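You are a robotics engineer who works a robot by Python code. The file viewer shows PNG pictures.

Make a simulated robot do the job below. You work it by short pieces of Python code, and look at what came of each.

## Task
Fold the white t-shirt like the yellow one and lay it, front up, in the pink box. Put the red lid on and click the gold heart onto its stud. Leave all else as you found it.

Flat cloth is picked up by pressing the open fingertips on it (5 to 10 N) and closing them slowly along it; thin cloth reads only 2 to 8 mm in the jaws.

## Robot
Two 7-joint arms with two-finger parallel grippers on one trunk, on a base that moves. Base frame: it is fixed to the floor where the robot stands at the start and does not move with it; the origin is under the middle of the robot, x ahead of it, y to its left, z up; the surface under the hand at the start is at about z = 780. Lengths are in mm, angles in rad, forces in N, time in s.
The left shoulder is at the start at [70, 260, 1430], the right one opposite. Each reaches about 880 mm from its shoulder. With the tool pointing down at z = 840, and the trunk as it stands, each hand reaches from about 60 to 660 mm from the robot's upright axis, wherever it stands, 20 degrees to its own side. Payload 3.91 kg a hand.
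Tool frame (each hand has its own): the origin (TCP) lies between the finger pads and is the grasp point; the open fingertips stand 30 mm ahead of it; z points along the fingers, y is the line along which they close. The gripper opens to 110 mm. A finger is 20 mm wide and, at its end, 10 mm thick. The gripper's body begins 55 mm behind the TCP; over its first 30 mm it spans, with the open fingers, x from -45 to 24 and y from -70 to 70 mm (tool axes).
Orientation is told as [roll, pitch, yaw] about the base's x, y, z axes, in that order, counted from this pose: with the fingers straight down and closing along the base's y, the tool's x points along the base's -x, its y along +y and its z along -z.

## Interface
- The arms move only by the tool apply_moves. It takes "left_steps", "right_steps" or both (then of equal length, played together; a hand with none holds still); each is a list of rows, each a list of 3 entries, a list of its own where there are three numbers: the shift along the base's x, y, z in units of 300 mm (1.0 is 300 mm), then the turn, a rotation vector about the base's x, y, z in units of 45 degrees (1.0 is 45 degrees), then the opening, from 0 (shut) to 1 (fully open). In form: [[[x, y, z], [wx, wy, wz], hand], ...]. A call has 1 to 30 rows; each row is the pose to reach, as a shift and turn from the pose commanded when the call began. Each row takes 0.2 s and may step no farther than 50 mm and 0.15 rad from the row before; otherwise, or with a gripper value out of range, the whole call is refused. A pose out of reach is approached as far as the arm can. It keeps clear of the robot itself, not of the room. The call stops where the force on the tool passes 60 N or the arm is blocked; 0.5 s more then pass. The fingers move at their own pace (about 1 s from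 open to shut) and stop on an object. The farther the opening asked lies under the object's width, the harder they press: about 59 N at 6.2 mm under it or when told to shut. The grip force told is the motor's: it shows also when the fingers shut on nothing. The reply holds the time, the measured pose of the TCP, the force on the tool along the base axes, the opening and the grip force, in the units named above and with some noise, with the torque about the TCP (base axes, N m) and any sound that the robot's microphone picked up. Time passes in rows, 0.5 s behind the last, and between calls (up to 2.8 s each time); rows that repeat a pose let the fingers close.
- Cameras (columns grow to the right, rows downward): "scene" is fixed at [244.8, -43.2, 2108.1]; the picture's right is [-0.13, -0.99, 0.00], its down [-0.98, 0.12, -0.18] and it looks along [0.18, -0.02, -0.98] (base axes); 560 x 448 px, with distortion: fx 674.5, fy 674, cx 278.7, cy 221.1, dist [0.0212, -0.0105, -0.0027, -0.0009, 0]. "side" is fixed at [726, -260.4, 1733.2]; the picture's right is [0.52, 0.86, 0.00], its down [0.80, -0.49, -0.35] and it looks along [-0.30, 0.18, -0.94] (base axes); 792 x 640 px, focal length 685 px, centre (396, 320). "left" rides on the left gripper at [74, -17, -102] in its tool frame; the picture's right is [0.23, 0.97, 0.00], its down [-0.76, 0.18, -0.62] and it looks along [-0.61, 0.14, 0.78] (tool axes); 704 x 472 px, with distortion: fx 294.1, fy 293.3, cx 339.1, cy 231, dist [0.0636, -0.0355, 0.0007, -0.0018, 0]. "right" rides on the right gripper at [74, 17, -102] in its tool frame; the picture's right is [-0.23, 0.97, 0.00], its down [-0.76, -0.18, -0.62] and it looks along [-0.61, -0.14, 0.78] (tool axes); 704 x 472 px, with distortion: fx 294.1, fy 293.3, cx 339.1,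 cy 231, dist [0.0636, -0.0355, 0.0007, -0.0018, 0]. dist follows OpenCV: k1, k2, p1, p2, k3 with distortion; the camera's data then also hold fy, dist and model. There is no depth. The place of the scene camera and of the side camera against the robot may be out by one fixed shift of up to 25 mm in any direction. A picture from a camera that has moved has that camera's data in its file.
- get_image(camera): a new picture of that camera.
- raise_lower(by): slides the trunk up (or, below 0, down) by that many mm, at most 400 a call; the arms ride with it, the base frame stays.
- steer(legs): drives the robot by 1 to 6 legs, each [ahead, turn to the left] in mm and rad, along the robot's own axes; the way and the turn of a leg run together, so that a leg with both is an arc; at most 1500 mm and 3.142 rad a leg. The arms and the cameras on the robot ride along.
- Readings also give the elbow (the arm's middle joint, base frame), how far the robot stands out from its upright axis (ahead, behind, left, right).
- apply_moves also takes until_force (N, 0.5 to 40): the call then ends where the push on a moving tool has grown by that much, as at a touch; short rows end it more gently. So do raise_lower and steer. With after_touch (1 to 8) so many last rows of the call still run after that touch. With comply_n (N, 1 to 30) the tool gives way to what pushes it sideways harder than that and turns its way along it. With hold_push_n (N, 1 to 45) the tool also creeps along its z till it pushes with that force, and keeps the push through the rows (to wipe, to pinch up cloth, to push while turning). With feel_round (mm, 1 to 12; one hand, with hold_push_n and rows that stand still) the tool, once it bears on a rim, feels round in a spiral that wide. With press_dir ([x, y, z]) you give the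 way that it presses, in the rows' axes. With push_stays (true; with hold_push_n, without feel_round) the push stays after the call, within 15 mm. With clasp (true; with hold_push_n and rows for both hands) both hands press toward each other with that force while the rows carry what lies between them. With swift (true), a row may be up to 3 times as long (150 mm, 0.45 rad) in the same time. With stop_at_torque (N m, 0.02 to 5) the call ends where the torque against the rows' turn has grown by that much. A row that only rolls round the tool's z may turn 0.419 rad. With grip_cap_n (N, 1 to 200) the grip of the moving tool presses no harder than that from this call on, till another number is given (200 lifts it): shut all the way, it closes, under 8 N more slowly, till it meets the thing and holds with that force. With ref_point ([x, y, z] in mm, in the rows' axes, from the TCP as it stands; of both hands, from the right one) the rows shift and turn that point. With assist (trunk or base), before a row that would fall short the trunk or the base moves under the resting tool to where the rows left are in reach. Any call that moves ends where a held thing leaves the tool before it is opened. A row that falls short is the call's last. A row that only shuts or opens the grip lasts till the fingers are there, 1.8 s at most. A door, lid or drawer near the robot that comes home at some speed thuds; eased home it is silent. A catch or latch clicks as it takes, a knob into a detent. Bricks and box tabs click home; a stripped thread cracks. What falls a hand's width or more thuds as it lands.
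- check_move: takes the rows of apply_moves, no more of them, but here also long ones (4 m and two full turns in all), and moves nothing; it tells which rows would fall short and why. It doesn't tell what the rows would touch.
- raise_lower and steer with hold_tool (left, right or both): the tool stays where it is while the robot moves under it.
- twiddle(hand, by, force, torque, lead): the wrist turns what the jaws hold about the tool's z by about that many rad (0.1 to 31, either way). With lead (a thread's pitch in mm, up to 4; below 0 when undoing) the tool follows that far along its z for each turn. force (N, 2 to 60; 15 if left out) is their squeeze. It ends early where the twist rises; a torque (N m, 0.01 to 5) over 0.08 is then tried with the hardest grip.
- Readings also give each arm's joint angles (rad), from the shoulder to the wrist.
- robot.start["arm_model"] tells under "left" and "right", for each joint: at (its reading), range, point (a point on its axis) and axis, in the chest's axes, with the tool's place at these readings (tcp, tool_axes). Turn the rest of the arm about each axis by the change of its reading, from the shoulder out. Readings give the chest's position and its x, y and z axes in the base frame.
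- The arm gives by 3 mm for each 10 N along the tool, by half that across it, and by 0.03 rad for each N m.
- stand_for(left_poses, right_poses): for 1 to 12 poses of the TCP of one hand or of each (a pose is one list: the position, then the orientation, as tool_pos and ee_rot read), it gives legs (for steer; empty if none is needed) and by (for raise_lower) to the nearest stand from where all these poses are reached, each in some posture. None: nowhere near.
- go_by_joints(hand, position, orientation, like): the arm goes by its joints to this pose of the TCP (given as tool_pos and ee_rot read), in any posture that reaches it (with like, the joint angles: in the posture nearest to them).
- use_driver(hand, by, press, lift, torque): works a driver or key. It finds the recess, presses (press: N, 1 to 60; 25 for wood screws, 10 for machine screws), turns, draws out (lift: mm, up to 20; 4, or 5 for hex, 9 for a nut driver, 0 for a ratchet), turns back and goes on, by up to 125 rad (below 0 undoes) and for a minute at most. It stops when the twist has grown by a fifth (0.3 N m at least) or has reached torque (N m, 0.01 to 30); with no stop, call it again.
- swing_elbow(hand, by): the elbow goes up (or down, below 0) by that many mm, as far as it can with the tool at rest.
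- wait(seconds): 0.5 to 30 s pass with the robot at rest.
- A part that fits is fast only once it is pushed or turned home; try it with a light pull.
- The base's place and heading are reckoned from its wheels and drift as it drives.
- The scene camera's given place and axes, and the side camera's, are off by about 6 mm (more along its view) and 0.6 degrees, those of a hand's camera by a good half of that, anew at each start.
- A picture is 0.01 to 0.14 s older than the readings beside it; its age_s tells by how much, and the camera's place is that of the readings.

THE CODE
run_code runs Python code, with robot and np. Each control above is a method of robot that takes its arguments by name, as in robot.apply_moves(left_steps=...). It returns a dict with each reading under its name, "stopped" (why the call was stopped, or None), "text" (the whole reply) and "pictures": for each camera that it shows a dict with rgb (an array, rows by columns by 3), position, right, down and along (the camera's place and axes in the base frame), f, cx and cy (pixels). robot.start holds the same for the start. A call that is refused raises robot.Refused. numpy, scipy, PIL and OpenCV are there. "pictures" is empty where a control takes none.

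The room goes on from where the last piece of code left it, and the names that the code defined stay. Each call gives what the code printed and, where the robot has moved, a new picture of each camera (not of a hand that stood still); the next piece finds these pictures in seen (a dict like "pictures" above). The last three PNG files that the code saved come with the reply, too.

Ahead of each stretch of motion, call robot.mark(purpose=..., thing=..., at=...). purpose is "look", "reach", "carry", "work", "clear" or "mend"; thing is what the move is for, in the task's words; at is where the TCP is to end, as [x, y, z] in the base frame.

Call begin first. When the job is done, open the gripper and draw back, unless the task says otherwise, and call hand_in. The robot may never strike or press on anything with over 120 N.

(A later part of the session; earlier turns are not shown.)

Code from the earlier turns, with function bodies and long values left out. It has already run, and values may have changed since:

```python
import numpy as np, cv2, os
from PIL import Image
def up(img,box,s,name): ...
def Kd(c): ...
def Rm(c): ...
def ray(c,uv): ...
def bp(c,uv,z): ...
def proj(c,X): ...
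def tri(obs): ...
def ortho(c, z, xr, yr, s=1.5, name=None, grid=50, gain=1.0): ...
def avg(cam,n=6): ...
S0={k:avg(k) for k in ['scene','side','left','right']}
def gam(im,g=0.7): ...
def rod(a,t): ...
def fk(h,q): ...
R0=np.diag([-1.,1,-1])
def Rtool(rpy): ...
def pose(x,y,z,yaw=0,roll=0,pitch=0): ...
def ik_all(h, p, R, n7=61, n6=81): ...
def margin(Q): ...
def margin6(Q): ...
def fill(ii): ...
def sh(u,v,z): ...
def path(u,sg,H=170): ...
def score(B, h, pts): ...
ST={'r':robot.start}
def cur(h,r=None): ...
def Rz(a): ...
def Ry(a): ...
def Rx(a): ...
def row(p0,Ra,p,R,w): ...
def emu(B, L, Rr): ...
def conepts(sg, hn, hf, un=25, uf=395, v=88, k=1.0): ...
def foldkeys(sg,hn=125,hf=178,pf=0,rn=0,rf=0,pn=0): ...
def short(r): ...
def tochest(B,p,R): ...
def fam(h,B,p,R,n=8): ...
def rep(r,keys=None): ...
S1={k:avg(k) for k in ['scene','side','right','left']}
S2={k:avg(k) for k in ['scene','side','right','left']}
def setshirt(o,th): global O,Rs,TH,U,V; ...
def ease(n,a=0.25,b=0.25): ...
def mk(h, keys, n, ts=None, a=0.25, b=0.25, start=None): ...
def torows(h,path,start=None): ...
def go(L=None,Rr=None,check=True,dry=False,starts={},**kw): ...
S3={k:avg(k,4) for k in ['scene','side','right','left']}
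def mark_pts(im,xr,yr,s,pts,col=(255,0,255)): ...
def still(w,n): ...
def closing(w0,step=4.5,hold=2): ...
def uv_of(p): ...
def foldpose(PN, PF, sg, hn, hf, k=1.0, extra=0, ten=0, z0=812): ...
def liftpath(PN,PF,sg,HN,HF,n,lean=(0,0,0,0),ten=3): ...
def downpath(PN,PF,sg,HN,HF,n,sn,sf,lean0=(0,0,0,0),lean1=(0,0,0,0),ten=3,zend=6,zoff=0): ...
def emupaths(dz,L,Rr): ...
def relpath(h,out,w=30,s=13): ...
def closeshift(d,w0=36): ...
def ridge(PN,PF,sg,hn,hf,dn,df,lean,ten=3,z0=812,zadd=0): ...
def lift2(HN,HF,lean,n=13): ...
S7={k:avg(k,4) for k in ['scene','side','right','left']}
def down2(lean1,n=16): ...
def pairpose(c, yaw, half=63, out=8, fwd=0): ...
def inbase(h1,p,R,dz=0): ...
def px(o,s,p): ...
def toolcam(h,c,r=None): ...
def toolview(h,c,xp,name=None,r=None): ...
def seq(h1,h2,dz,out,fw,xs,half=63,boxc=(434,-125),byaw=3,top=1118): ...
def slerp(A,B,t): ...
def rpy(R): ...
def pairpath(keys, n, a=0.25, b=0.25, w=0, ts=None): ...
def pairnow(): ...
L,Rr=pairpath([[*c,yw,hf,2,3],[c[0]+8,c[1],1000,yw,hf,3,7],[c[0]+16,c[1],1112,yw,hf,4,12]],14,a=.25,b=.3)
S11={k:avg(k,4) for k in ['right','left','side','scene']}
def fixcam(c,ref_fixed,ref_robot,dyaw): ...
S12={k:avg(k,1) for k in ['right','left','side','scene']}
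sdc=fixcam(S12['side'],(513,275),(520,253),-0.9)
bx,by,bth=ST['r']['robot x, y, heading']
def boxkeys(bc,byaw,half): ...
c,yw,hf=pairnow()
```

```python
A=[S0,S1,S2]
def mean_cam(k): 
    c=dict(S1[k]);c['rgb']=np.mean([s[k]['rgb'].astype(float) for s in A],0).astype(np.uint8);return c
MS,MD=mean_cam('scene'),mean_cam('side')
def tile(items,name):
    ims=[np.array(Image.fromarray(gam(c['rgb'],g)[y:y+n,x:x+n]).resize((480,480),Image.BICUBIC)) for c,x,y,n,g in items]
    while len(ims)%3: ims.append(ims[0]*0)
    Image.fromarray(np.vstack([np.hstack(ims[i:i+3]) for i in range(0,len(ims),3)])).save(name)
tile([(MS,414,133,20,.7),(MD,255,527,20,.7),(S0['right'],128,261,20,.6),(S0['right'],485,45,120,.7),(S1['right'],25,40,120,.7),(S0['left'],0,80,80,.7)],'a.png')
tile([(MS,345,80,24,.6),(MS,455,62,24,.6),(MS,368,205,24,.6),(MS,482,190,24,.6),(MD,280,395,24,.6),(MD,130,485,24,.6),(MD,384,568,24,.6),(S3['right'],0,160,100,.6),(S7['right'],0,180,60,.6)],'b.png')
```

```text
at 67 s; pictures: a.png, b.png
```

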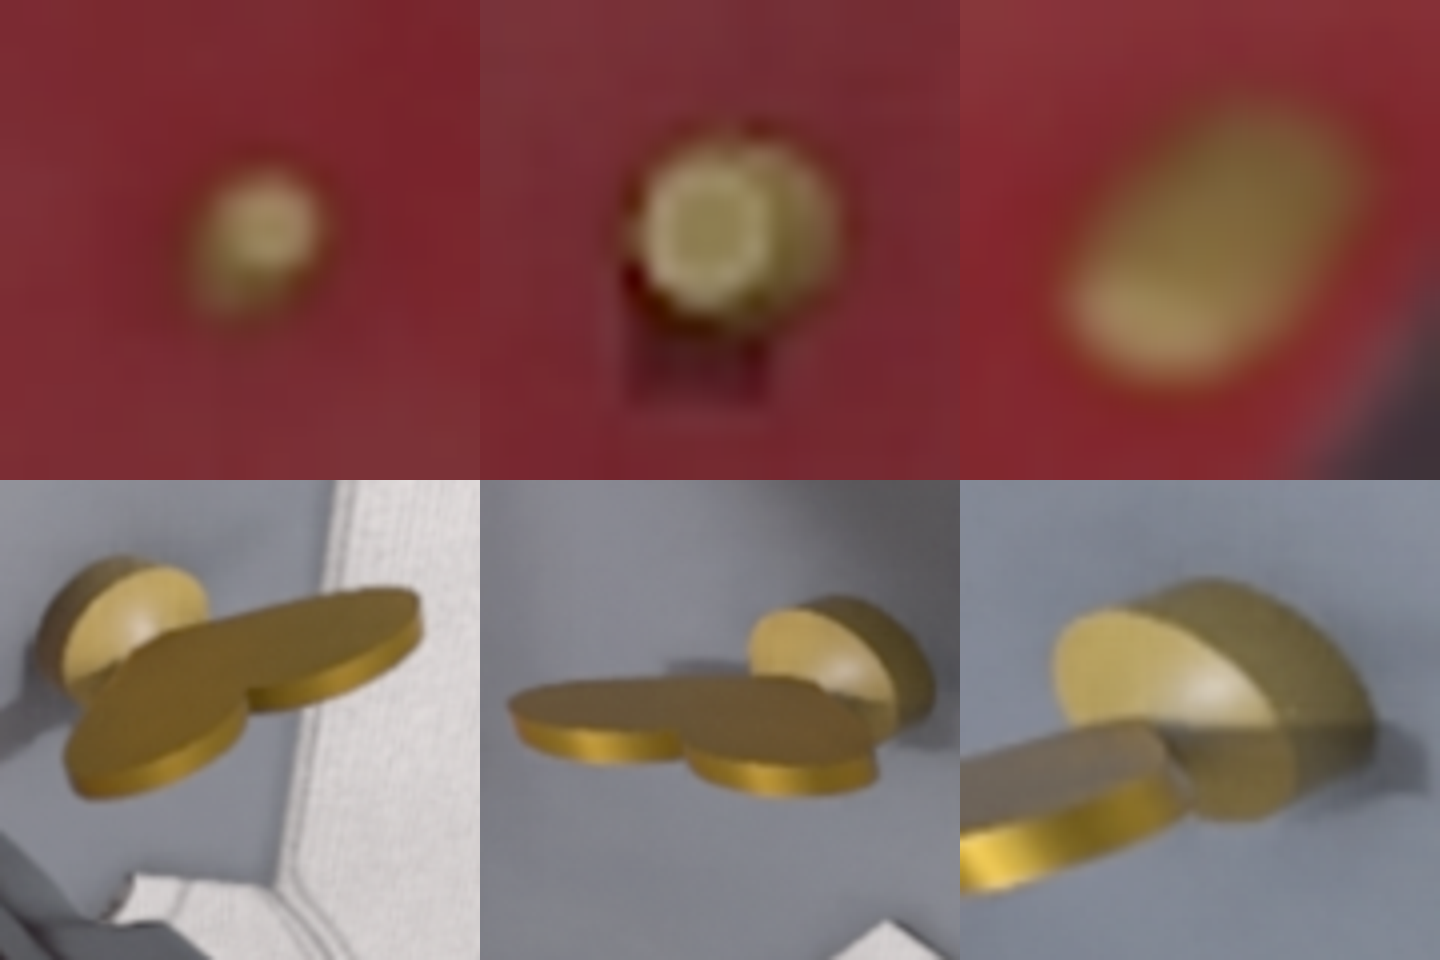

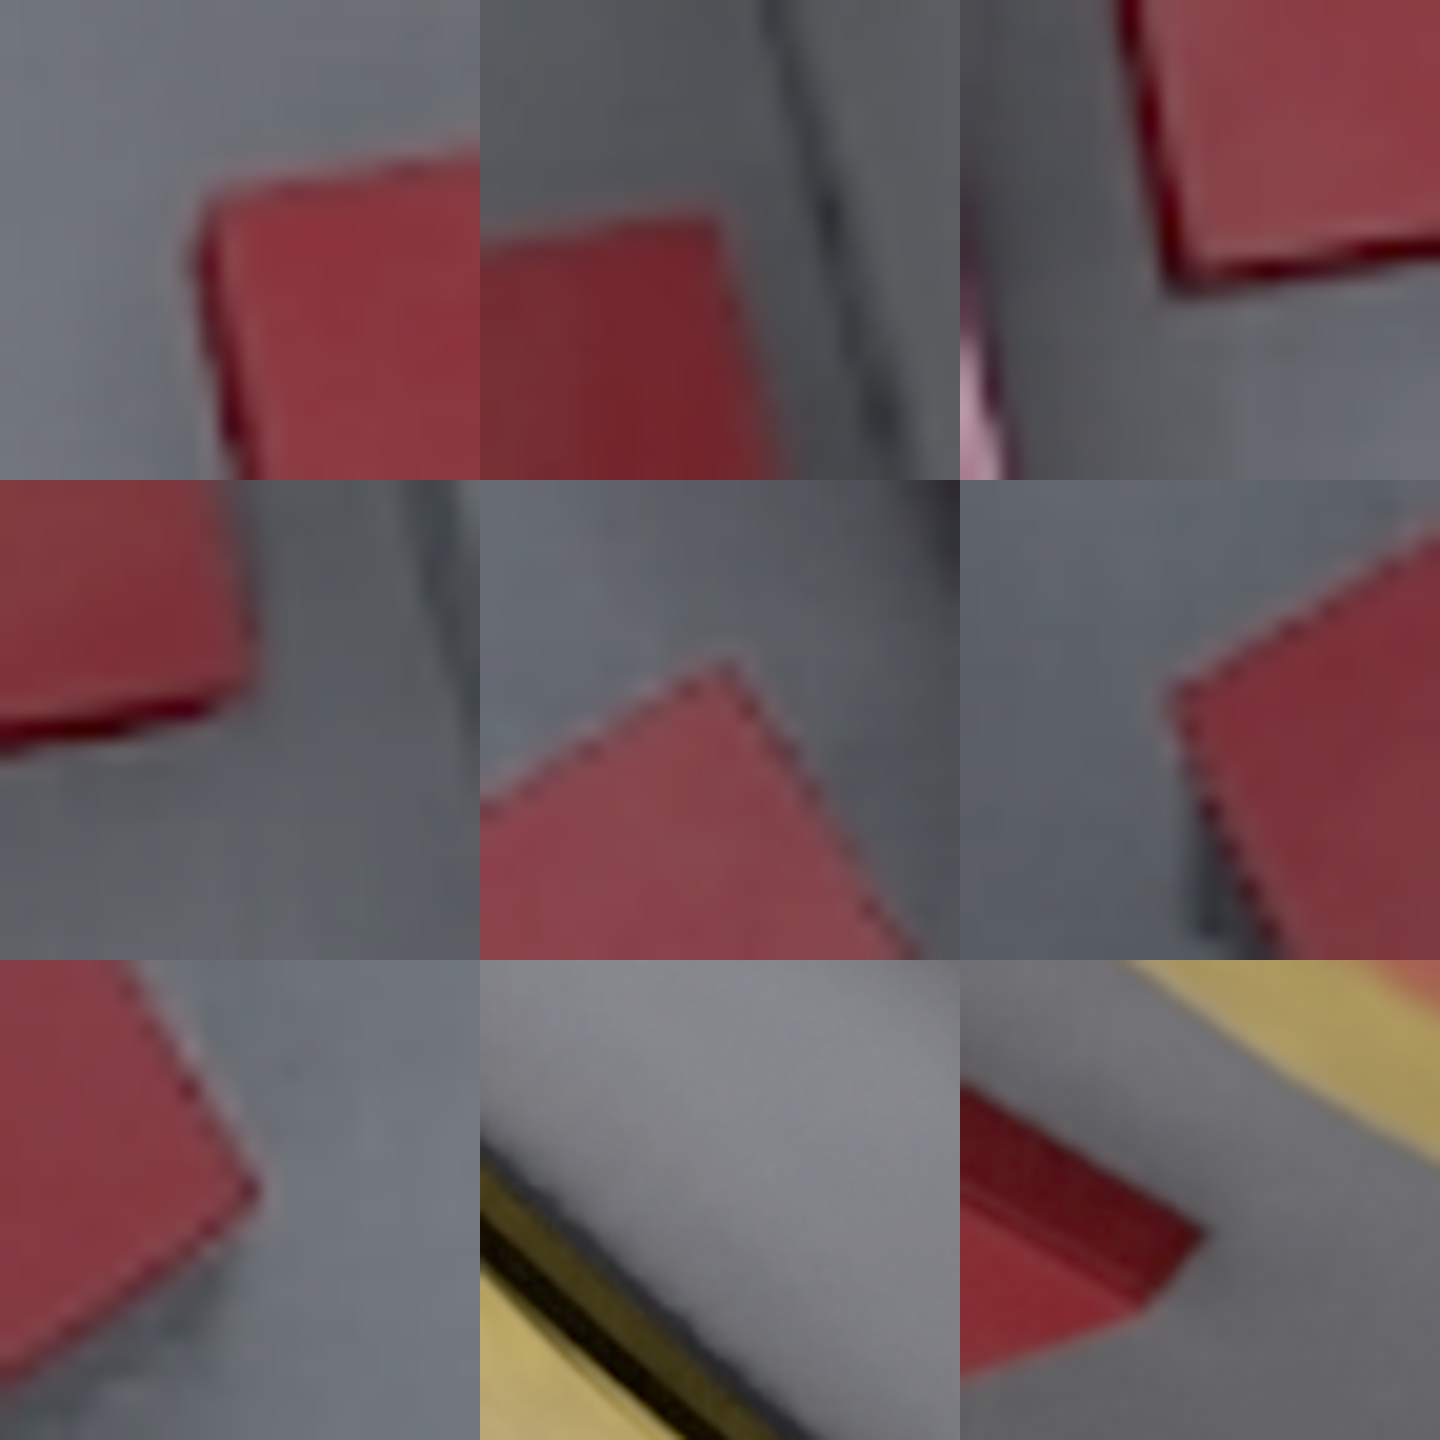

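```python
def tp(x,y,n,p): return px((x,y),480/n,(p[0]%480,p[1]%480))
for n,obs in [('stud top',[(MS,tp(414,133,20,(272,222))),(MD,tp(255,527,20,(707,230))),(S0['right'],tp(128,261,20,(1150,335)))]),
 ('stud foot',[(MS,tp(414,133,20,(235,275))),(MD,tp(255,527,20,(765,232))),(S0['right'],tp(128,261,20,(1280,160)))]),
 ('lid FL',[(MS,tp(345,80,24,(218,192))),(MD,tp(384,568,24,(260,1190)))]),
 ('lid NL',[(MS,tp(368,205,24,(1195,262))),(MD,tp(280,395,24,(725,660)))]),
 ('lid NR',[(MS,tp(482,190,24,(262,680))),(MD,tp(130,485,24,(1168,695)))]),
 ('heart notch',[(S0['right'],tp(485,45,120,(245,702))),(MS,px((170,40),4,(102,762)))]),
 ('heart foot top',[(S0['right'],tp(485,45,120,(135,632))),(S0['left'],tp(0,80,80,(1175,715)))])]:
    X,e=tri(obs);print(n,X.round(1),np.round(e,1))
print('lid FR',bp(MS,tp(455,62,24,(718,210)),803))
def test_heading(h2):
    K=boxkeys((436,-128),np.radians(3.5),hf);W={'left':[],'right':[]}
    for q in K+[K[-1][:2]+[900]+K[-1][3:]]:
        a,b=pairpose(q[:3],*q[3:]);W['left'].append((*inbase(h2,*a),0));W['right'].append((*inbase(h2,*b),0))
    Rl=Rz(np.radians(90))@R0;Rh=Rz(np.radians(-70))@R0
    lid=[(np.array(p,float),Rl) for p in [(598,-385,930),(598,-385,835),(598,-385,940),(436,-124,940),(436,-124,915),(450,-300,1000),(450,-300,1000),(450,-300,1000),(450,-300,1000)]]
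    hrt=[(np.array(p,float),Rh) for p in [(476,88,930)]*5+[(476,88,850),(476,88,980),(436,-124,980),(436,-124,950)]]
    W['left']+=[(*inbase(h2,*a),0) for a in hrt];W['right']+=[(*inbase(h2,*a),0) for a in lid]
    cm=robot.check_move(left_steps=torows('left',W['left']),right_steps=torows('right',W['right']));print(h2,short(cm))
for h2 in [-10,-13,-16,-19,-22,-25]: test_heading(h2)
```

```text
stud top [ 601.  -381.5  816.5] [2.6 1.  1.8]
stud foot [ 600.7 -380.9  803.6] [2.4 0.9 1.8]
lid FL [ 731.9 -262.3  811.4] [0.6 0.6]
lid NL [ 464.3 -269.3  811.5] [0.1 0.1]
lid NR [ 470.6 -497.2  815.5] [0.7 0.7]
heart notch [479.8  88.  837.9] [0.4 0.4]
heart foot top [476.5  84.9 799. ] [2.4 2.4]
lid FR [ 742.61316455 -493.43834608  803.        ]
-10 every row is in reach
-13 every row is in reach
-16 every row is in reach
-19 right: row 11 (row 11: joint 3  ; short by 5.0 mm and 0.0
-22 right: row 11 (row 11: joint 3  ; short by 35.0 mm and 0.0
-25 right: row 11, 12 (row 11: joint 3  ; short by 67.0 mm and 0.0
at 67 s; pictures: scene, side
```

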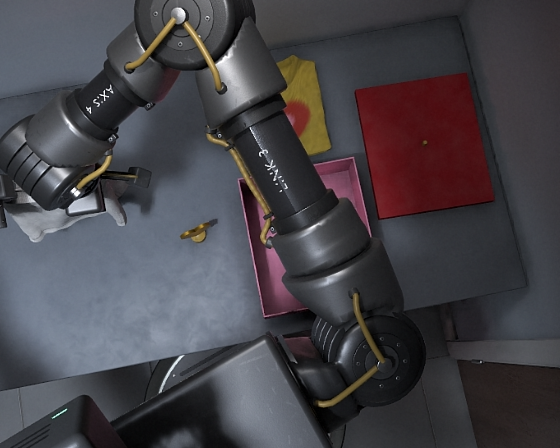

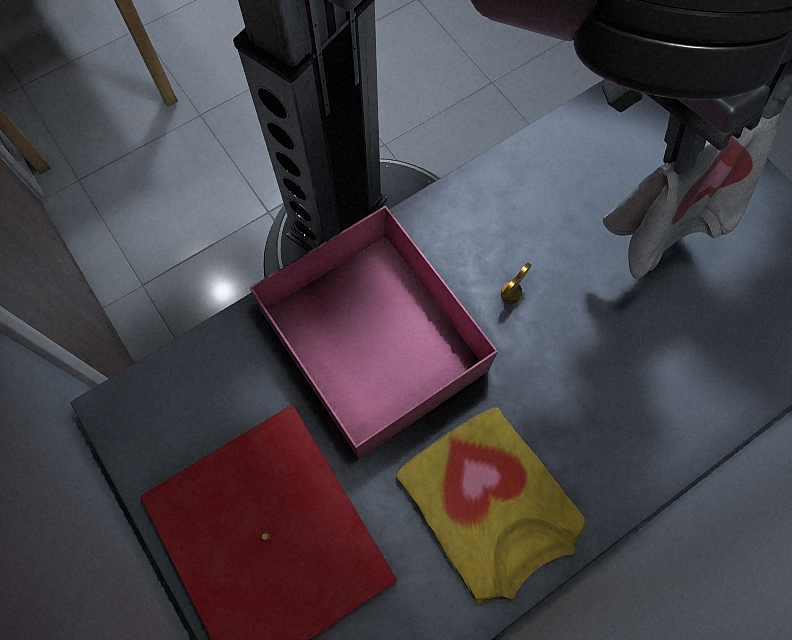

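```python
H2=-14.
K=boxkeys((436,-130),np.radians(3.2),hf);q=K[0]
dth=bth-np.radians(H2);b0=np.array([bx,by,0]);pc=Rz(dth)@(np.array(q[:3])-b0)+b0
c,yw,hf=pairnow();print(pc,np.degrees(q[3]+dth))
L,Rr=pairpath([[*c,yw,hf,4,12],[*pc,q[3]+dth,hf,4,18]],11,a=.35,b=.35)
a,b=pairpose(q[:3],*q[3:])
robot.mark(purpose='carry',thing='white t-shirt to the pink box',at=list(map(float,b[0])))
r=go(L,Rr)
assert r is not None and r['stopped'] is None
r=rep(robot.steer(legs=[[0,float(-dth*1.02)]]))
S13={k:avg(k,3) for k in ['right','left','side','scene']}
ims=[ortho(S13[k],880,(260,700),(-300,40),2,None,grid=20,gain=1.3) for k in ['left','right']];Image.fromarray(np.hstack(ims)).save('a.png')
```

```text
[ 638.67276696  243.0431919  1135.        ] 38.68591731740587
t=70.3 stopped=None
 left p=[590.4, 288.4, 1163.3] rot=[0.316, -0.065, -0.923] F=[0.5, -1.0, -0.4] w=3.5 gf=59.0
    q=[1.883, -0.014, -1.944, 1.6, -1.225, -0.019, 1.894] elb=[393.0, 437.0, 1492.0]
 right p=[671.8, 185.9, 1163.7] rot=[-0.319, -0.072, 2.267] F=[-0.2, 1.1, -0.5] w=5.1 gf=54.9
    q=[1.913, 0.305, -2.058, 1.674, -0.935, 0.044, 1.072] elb=[592.0, -101.0, 1497.0]
 base [71.1, 68.3, 0.375] chest [72.2, 69.1, 1386.2] 
 ["left joints allow a turn about the tool's z of: [5.061, -1.047]", "right joints allow a turn about the tool's z of: [2.094, -4.189]"]
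t=72.7 stopped=None
 left p=[622.2, -49.7, 1163.5] rot=[0.316, -0.066, -1.532] F=[-0.1, -0.9, -0.2] w=3.5 gf=58.9
    q=[1.883, -0.014, -1.943, 1.6, -1.227, -0.021, 1.901] elb=[546.0, 185.0, 1492.0]
 right p=[629.4, -180.0, 1164.2] rot=[-0.319, -0.068, 1.66] F=[0.6, 0.8, -0.4] w=5.1 gf=54.9
    q=[1.915, 0.304, -2.058, 1.676, -0.937, 0.044, 1.068] elb=[399.0, -370.0, 1497.0]
 base [74.5, 71.8, -0.24] chest [72.4, 69.9, 1386.2] 
 []
at 74 s; pictures: scene, right, left, side, a.png
```

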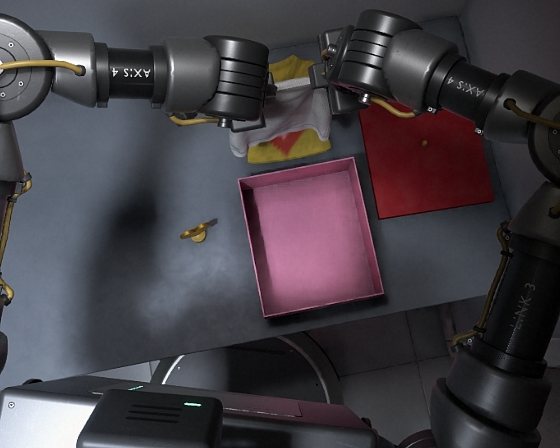

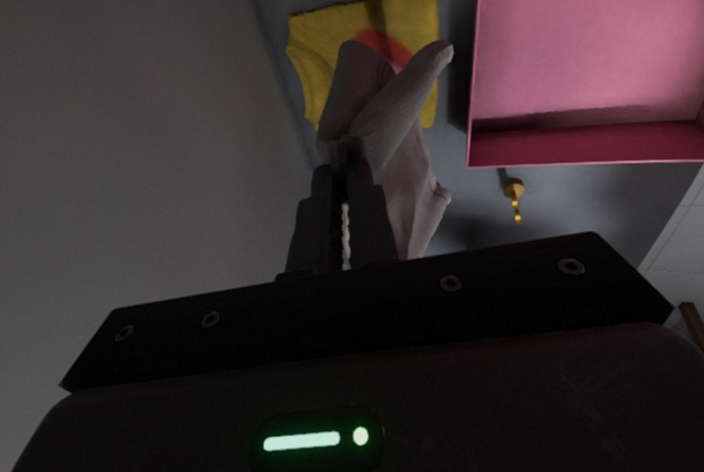

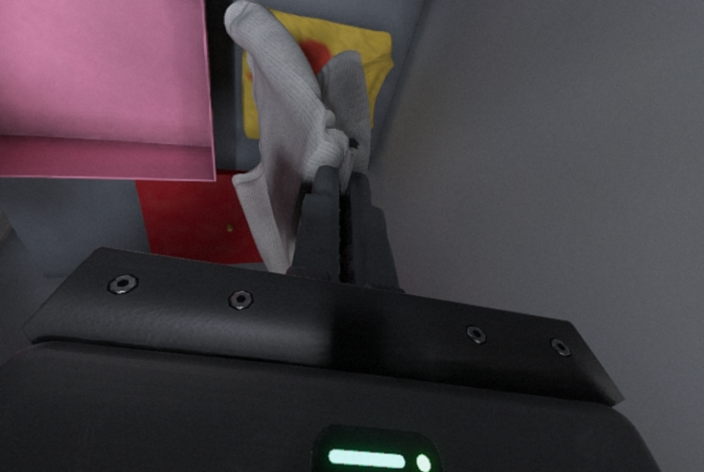

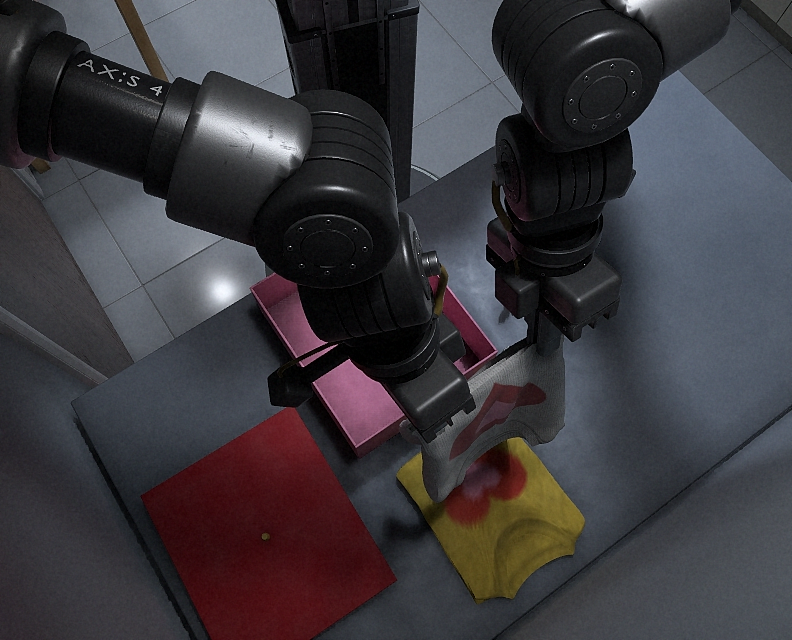

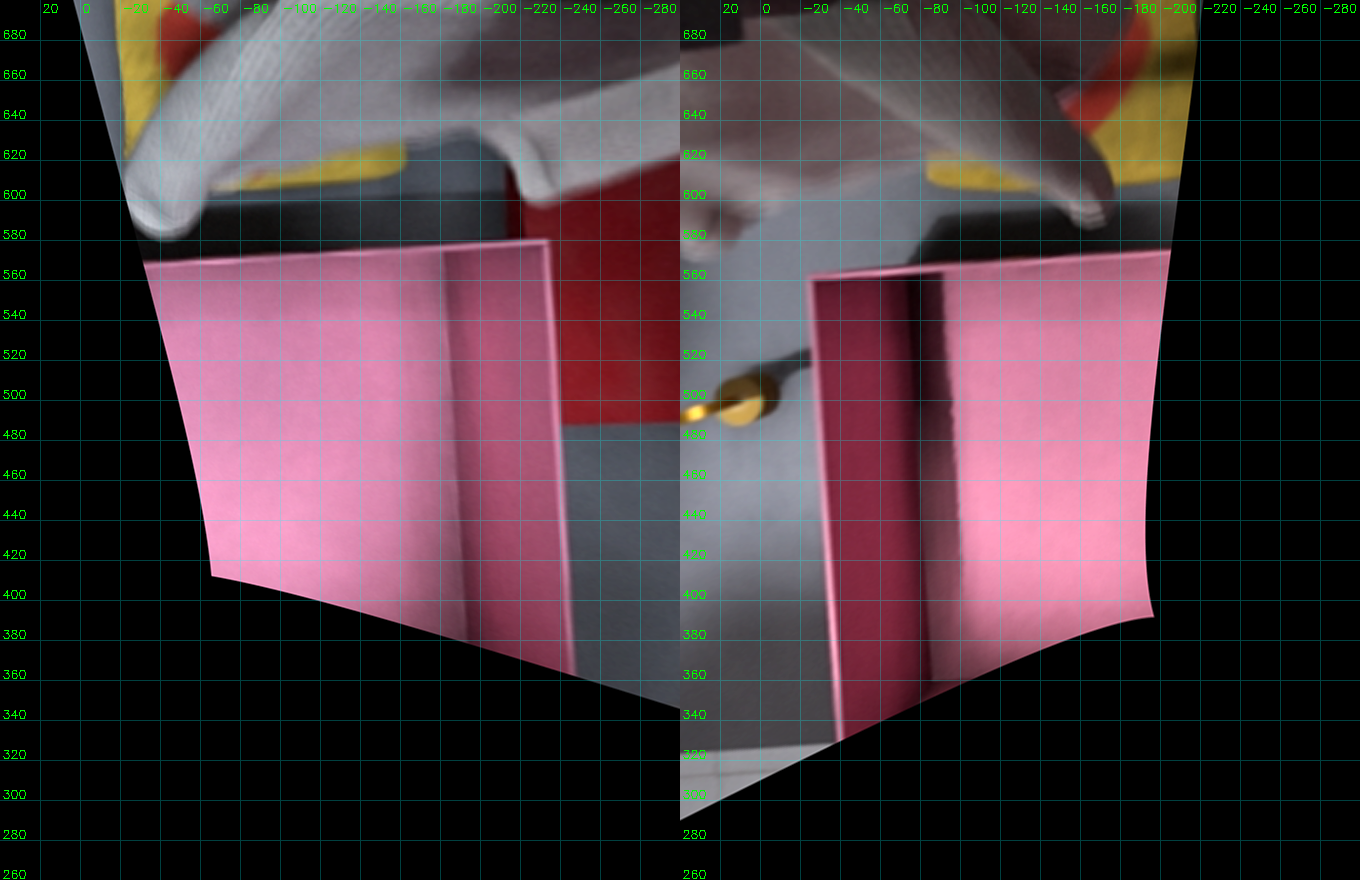

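```python
BY=np.radians(3.7);BE=np.array([np.cos(BY),np.sin(BY)]);BV=np.array([-BE[1],BE[0]]);BFAR=np.array([571.,-130.])
c,yw,hf=pairnow()
def bk(s,z,o,f,v=-4): p=BFAR-s*BE+v*BV;return [p[0],p[1],z,BY,hf,o,f]
K1=[[*c,yw,hf,4,18],bk(-63,1075,4,19),bk(-45,1046,4,21),bk(0,1036,4,24),bk(70,998,3,26),bk(110,948,3,23)]
L,Rr=pairpath(K1,18,a=.2,b=.15)
robot.mark(purpose='carry',thing='white t-shirt into the pink box',at=[348.,-211.,828.])
r=go(L,Rr)
S14={k:avg(k,3) for k in ['right','left','side','scene']}
up(gam(S14['left']['rgb'],.6),(100,0,620,280),2.5,'a.png');up(gam(S14['right']['rgb'],.5),(100,0,620,280),2.5,'b.png');up(gam(S14['side']['rgb'],.7),(290,270,590,570),4,'c.png')
```

```text
t=78.1 stopped=None
 left p=[445.3, -78.2, 975.6] rot=[0.407, -0.049, -1.525] F=[-0.1, -0.9, -0.2] w=3.2 gf=59.0
    q=[1.501, -0.394, -2.147, 1.71, -1.318, -0.443, 2.468] elb=[489.0, 59.0, 1346.0]
 right p=[453.5, -207.3, 975.1] rot=[-0.403, -0.051, 1.653] F=[0.7, 1.0, -0.9] w=5.1 gf=54.5
    q=[1.496, 0.525, -2.197, 2.149, -0.768, -0.749, 1.073] elb=[365.0, -445.0, 1341.9]
 base [74.5, 71.8, -0.24] chest [72.0, 68.8, 1386.1] 
 ["left joints allow a turn about the tool's z of: [5.411, -0.524]", "right joints allow a turn about the tool's z of: [1.92, -4.189]"]
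at 79 s; pictures: scene, right, left, side, a.png, b.png, c.png
```

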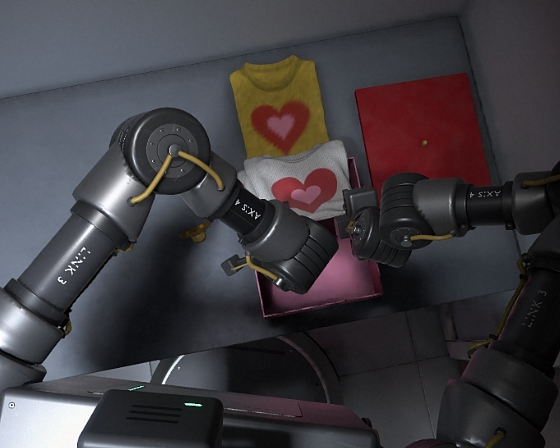

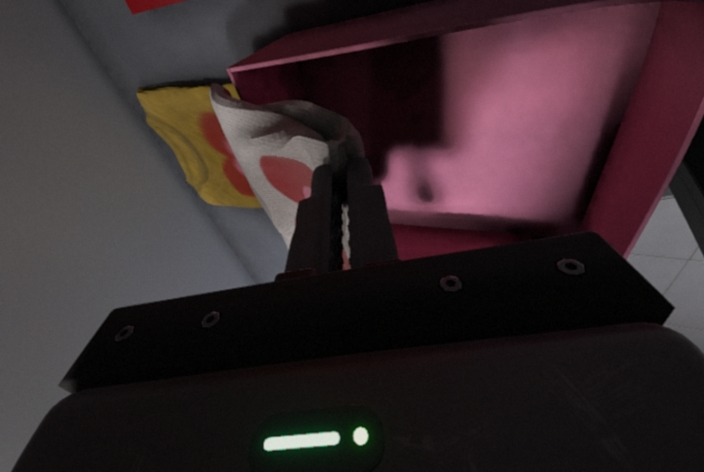

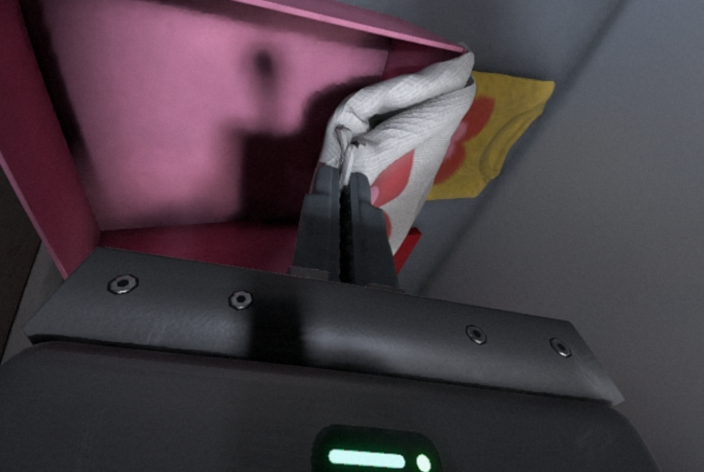

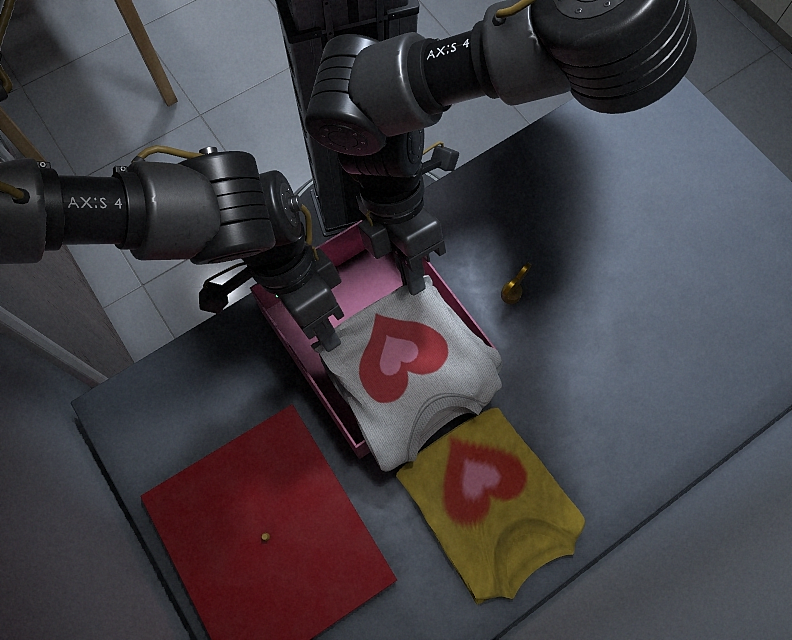

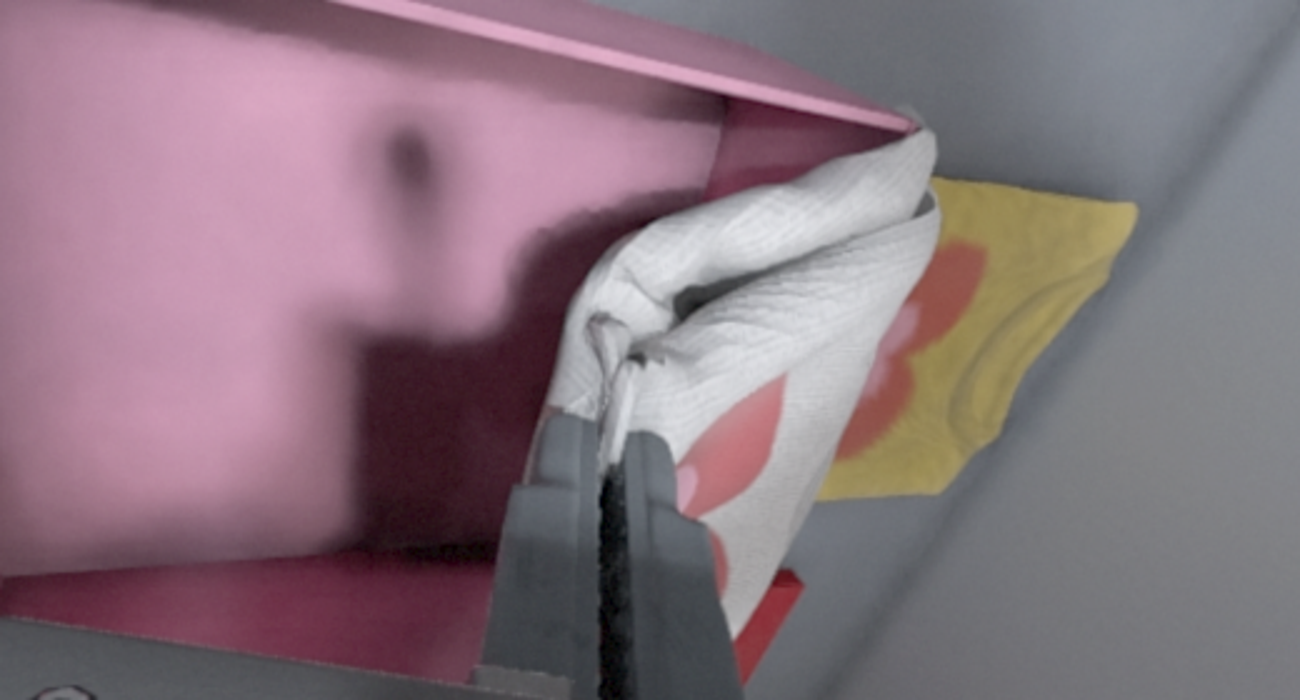

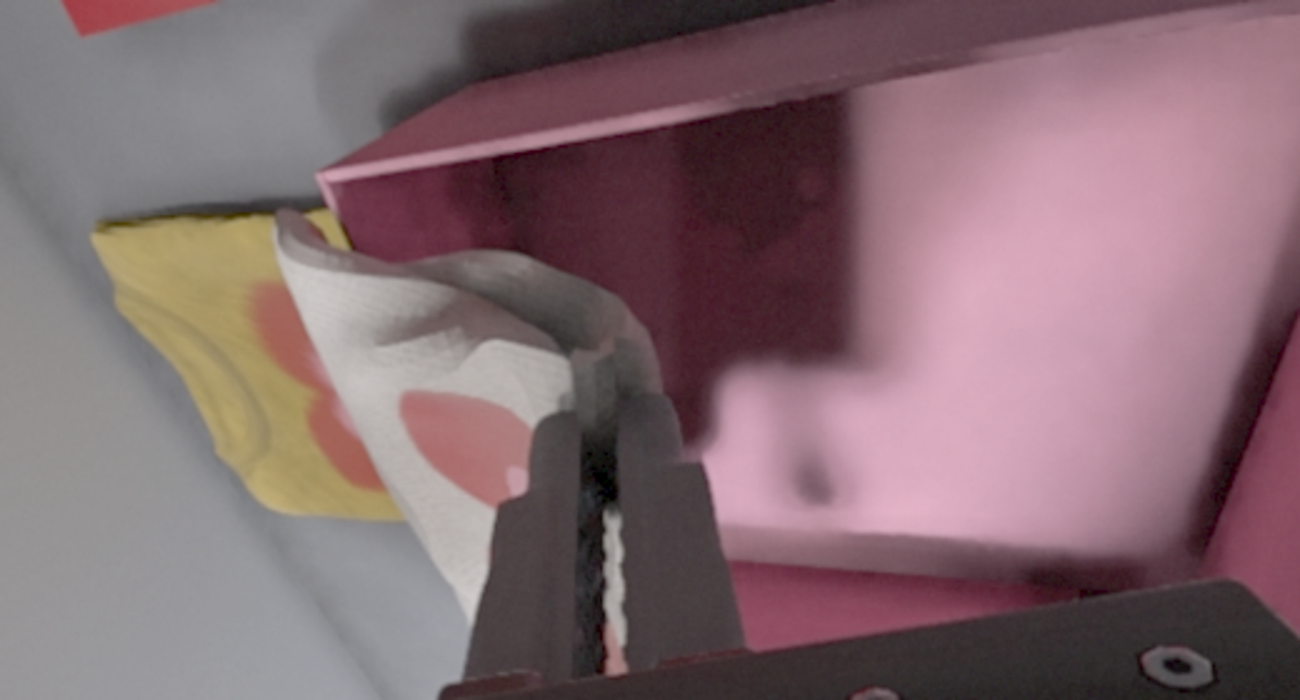

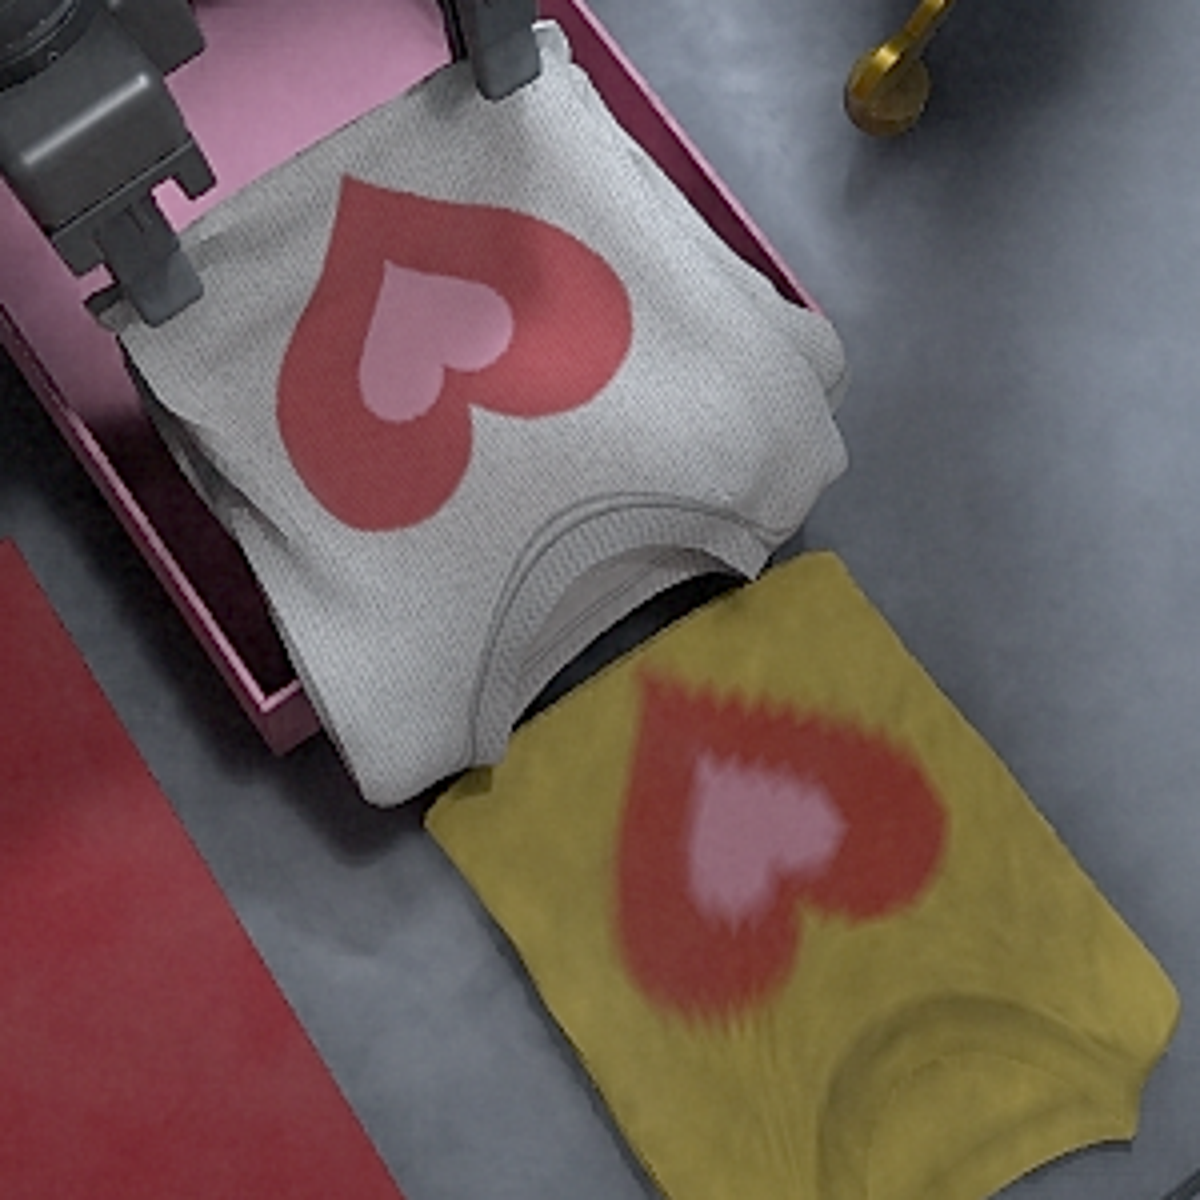

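```python
c,yw,hf0=pairnow()
K2=[[*c,yw,hf,3,23],bk(140,900,3,16,-11),bk(172,848,2,9,-12),bk(204,812,2,3,-10),bk(226,801,2,0,-8)]
L,Rr=pairpath(K2,16,a=.2,b=.35)
r=go(L,Rr)
S15={k:avg(k,3) for k in ['right','left','side','scene']}
up(gam(S15['left']['rgb'],.6),(100,0,704,300),2.2,'a.png');up(gam(S15['right']['rgb'],.5),(0,0,604,300),2.2,'b.png');up(gam(S15['side']['rgb'],.7),(240,195,510,470),4,'c.png')
```

```text
t=84.5 stopped=None
 left p=[341.3, -88.6, 831.3] rot=[0.0, -0.031, -1.504] F=[0.6, -0.8, 0.7] w=3.2 gf=58.7
    q=[1.009, -0.279, -2.025, 1.351, -1.141, -0.476, 1.955] elb=[456.0, 107.0, 1185.0]
 right p=[350.5, -216.2, 830.9] rot=[-0.002, -0.033, 1.639] F=[0.4, 0.4, 1.2] w=5.1 gf=54.4
    q=[1.147, 0.494, -2.161, 1.857, -0.845, -0.548, 0.946] elb=[339.0, -426.0, 1228.0]
 base [74.5, 71.8, -0.24] chest [71.8, 68.7, 1385.8] 
 ["left joints allow a turn about the tool's z of: [1.222, -1.396]", "right joints allow a turn about the tool's z of: [2.269, -4.014]"]
at 86 s; pictures: scene, right, left, side, a.png, b.png, c.png
```

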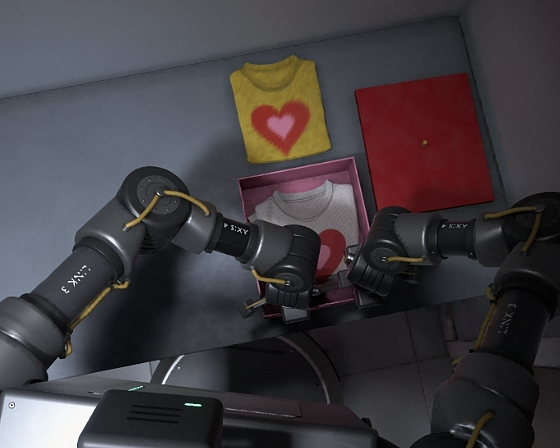

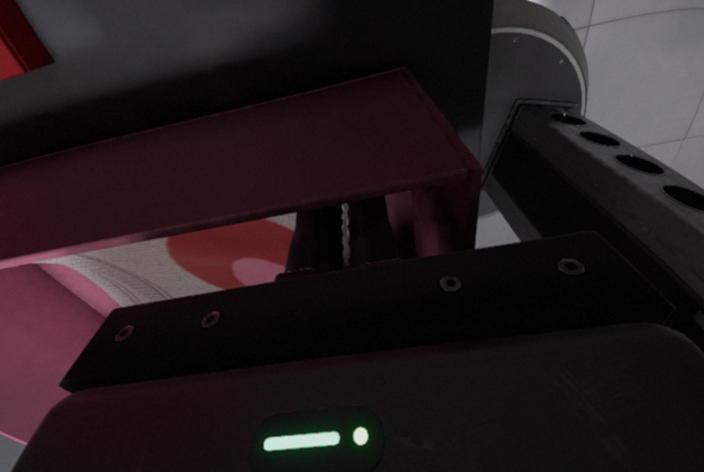

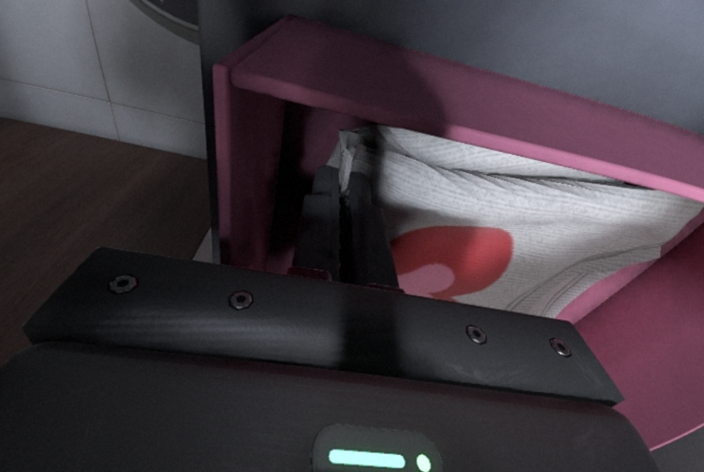

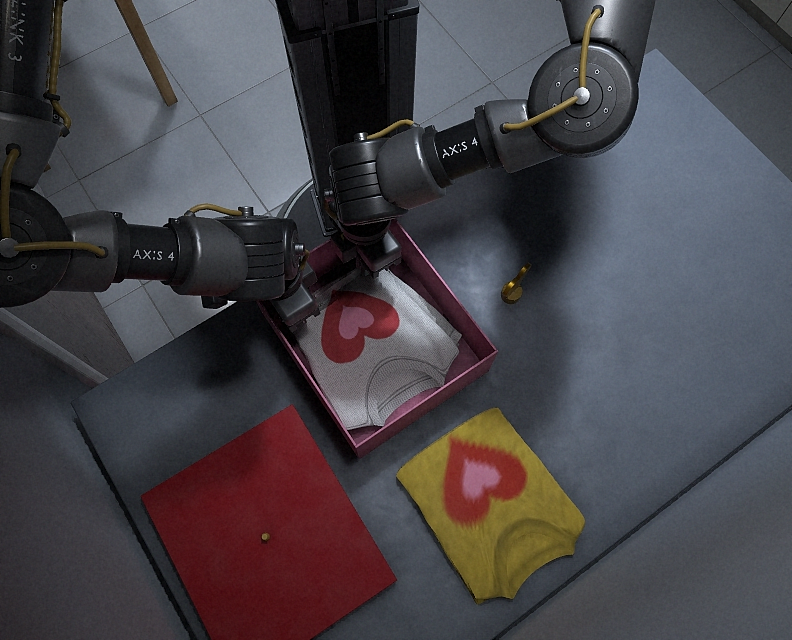

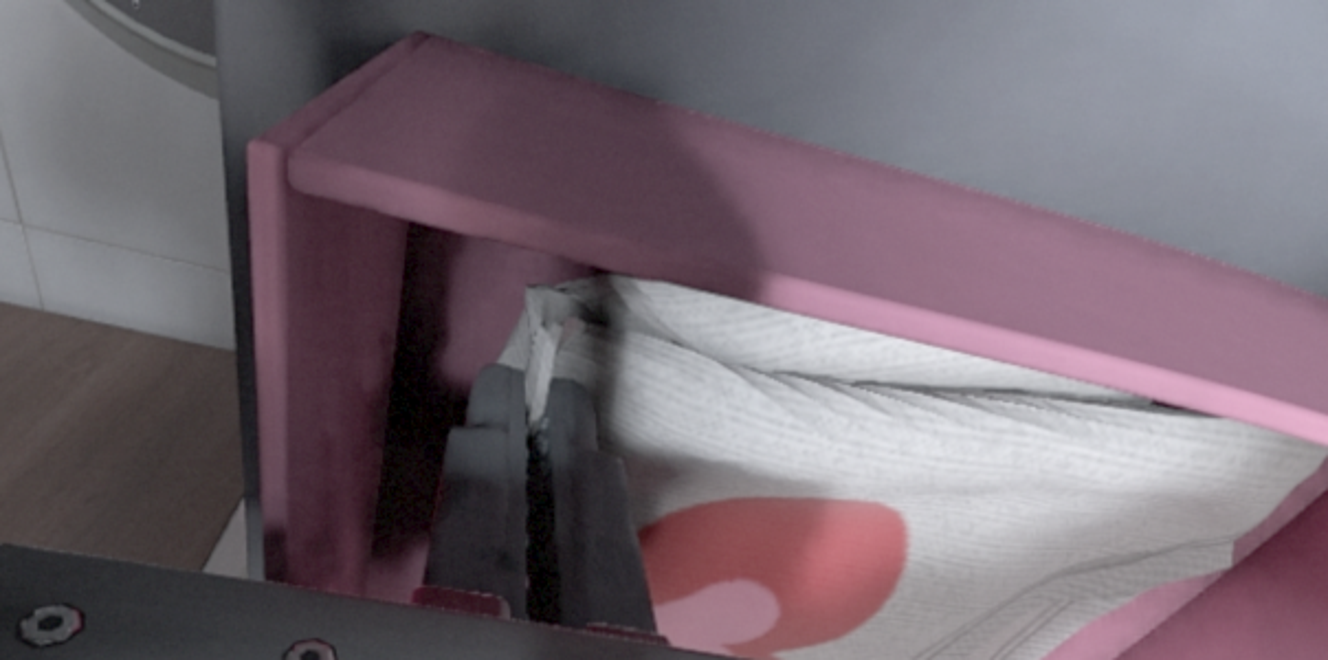

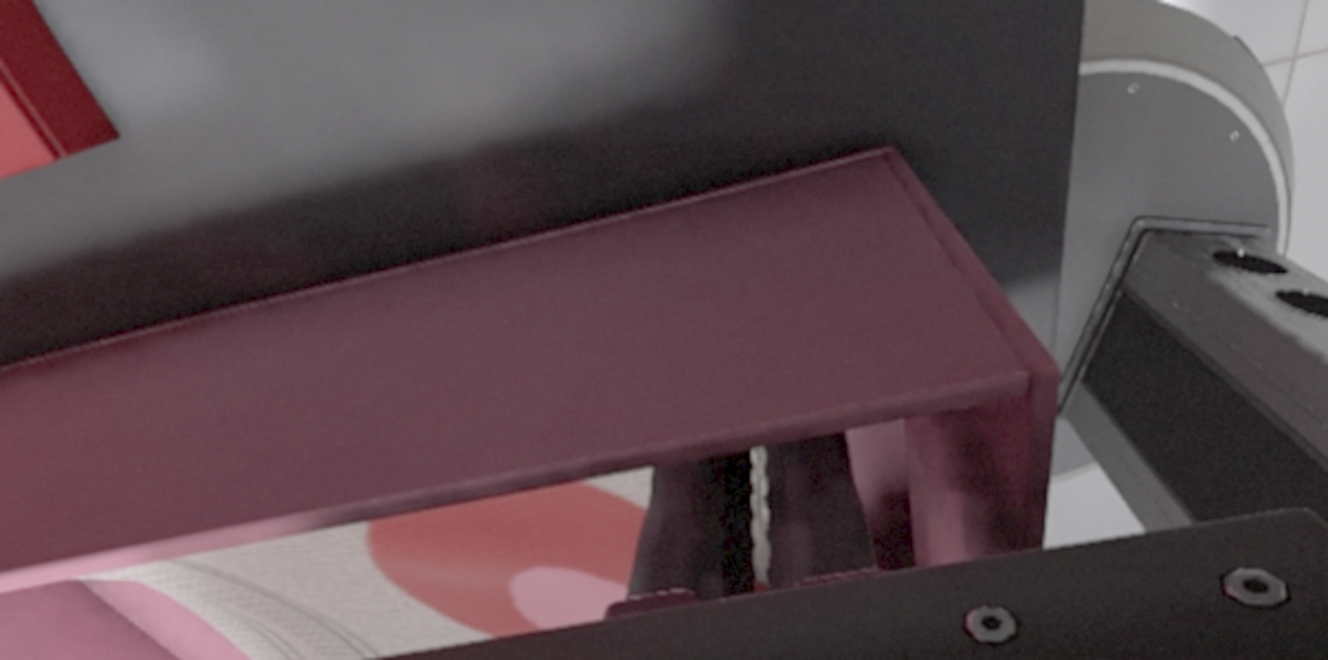

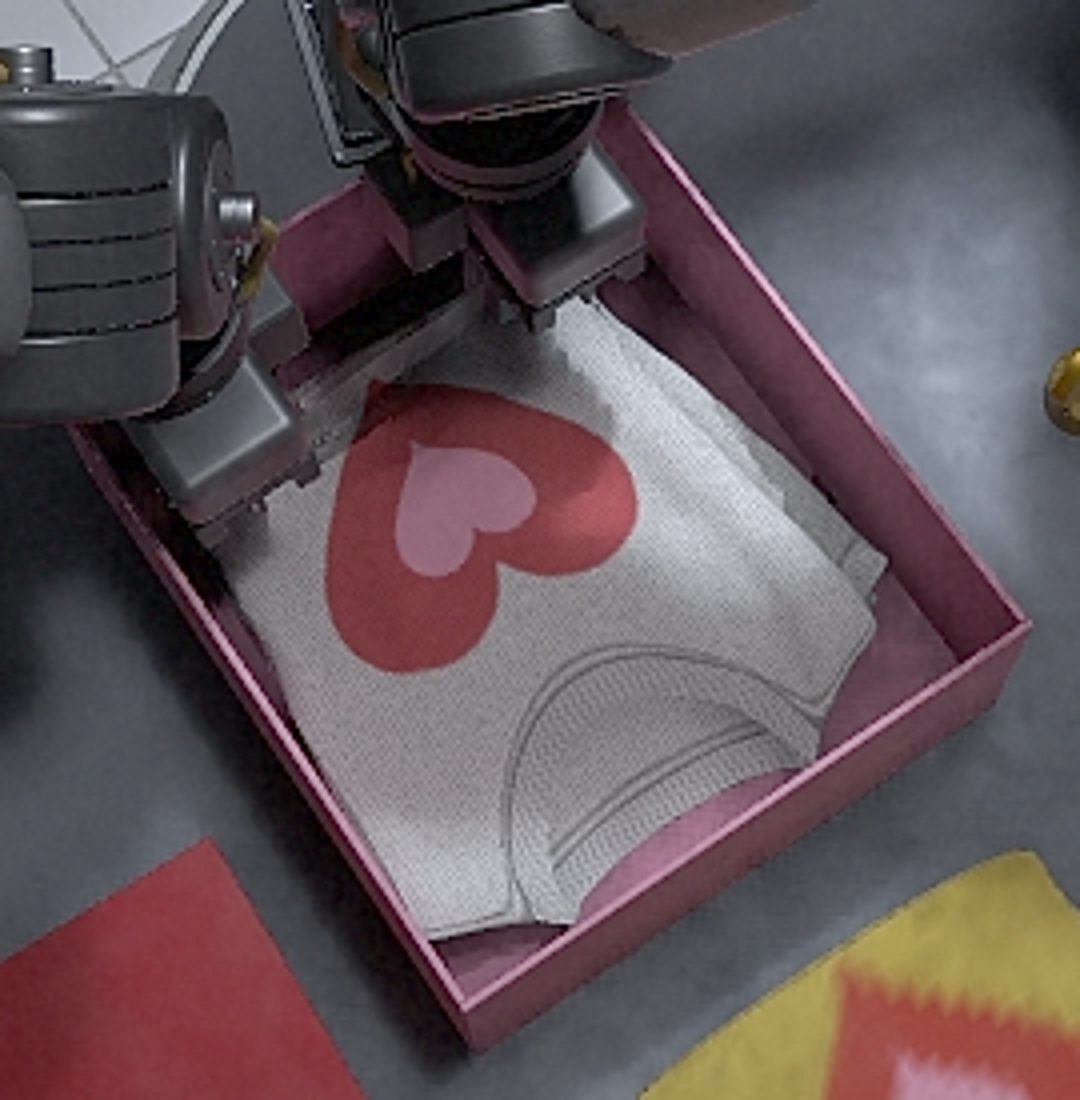

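```python
ims=[ortho(S15[k],800,(280,850),(-270,20),2,None,grid=20,gain=1.5) for k in ['scene','side']];Image.fromarray(np.hstack(ims)).save('a.png')
```

```text
at 86 s; pictures: a.png
```

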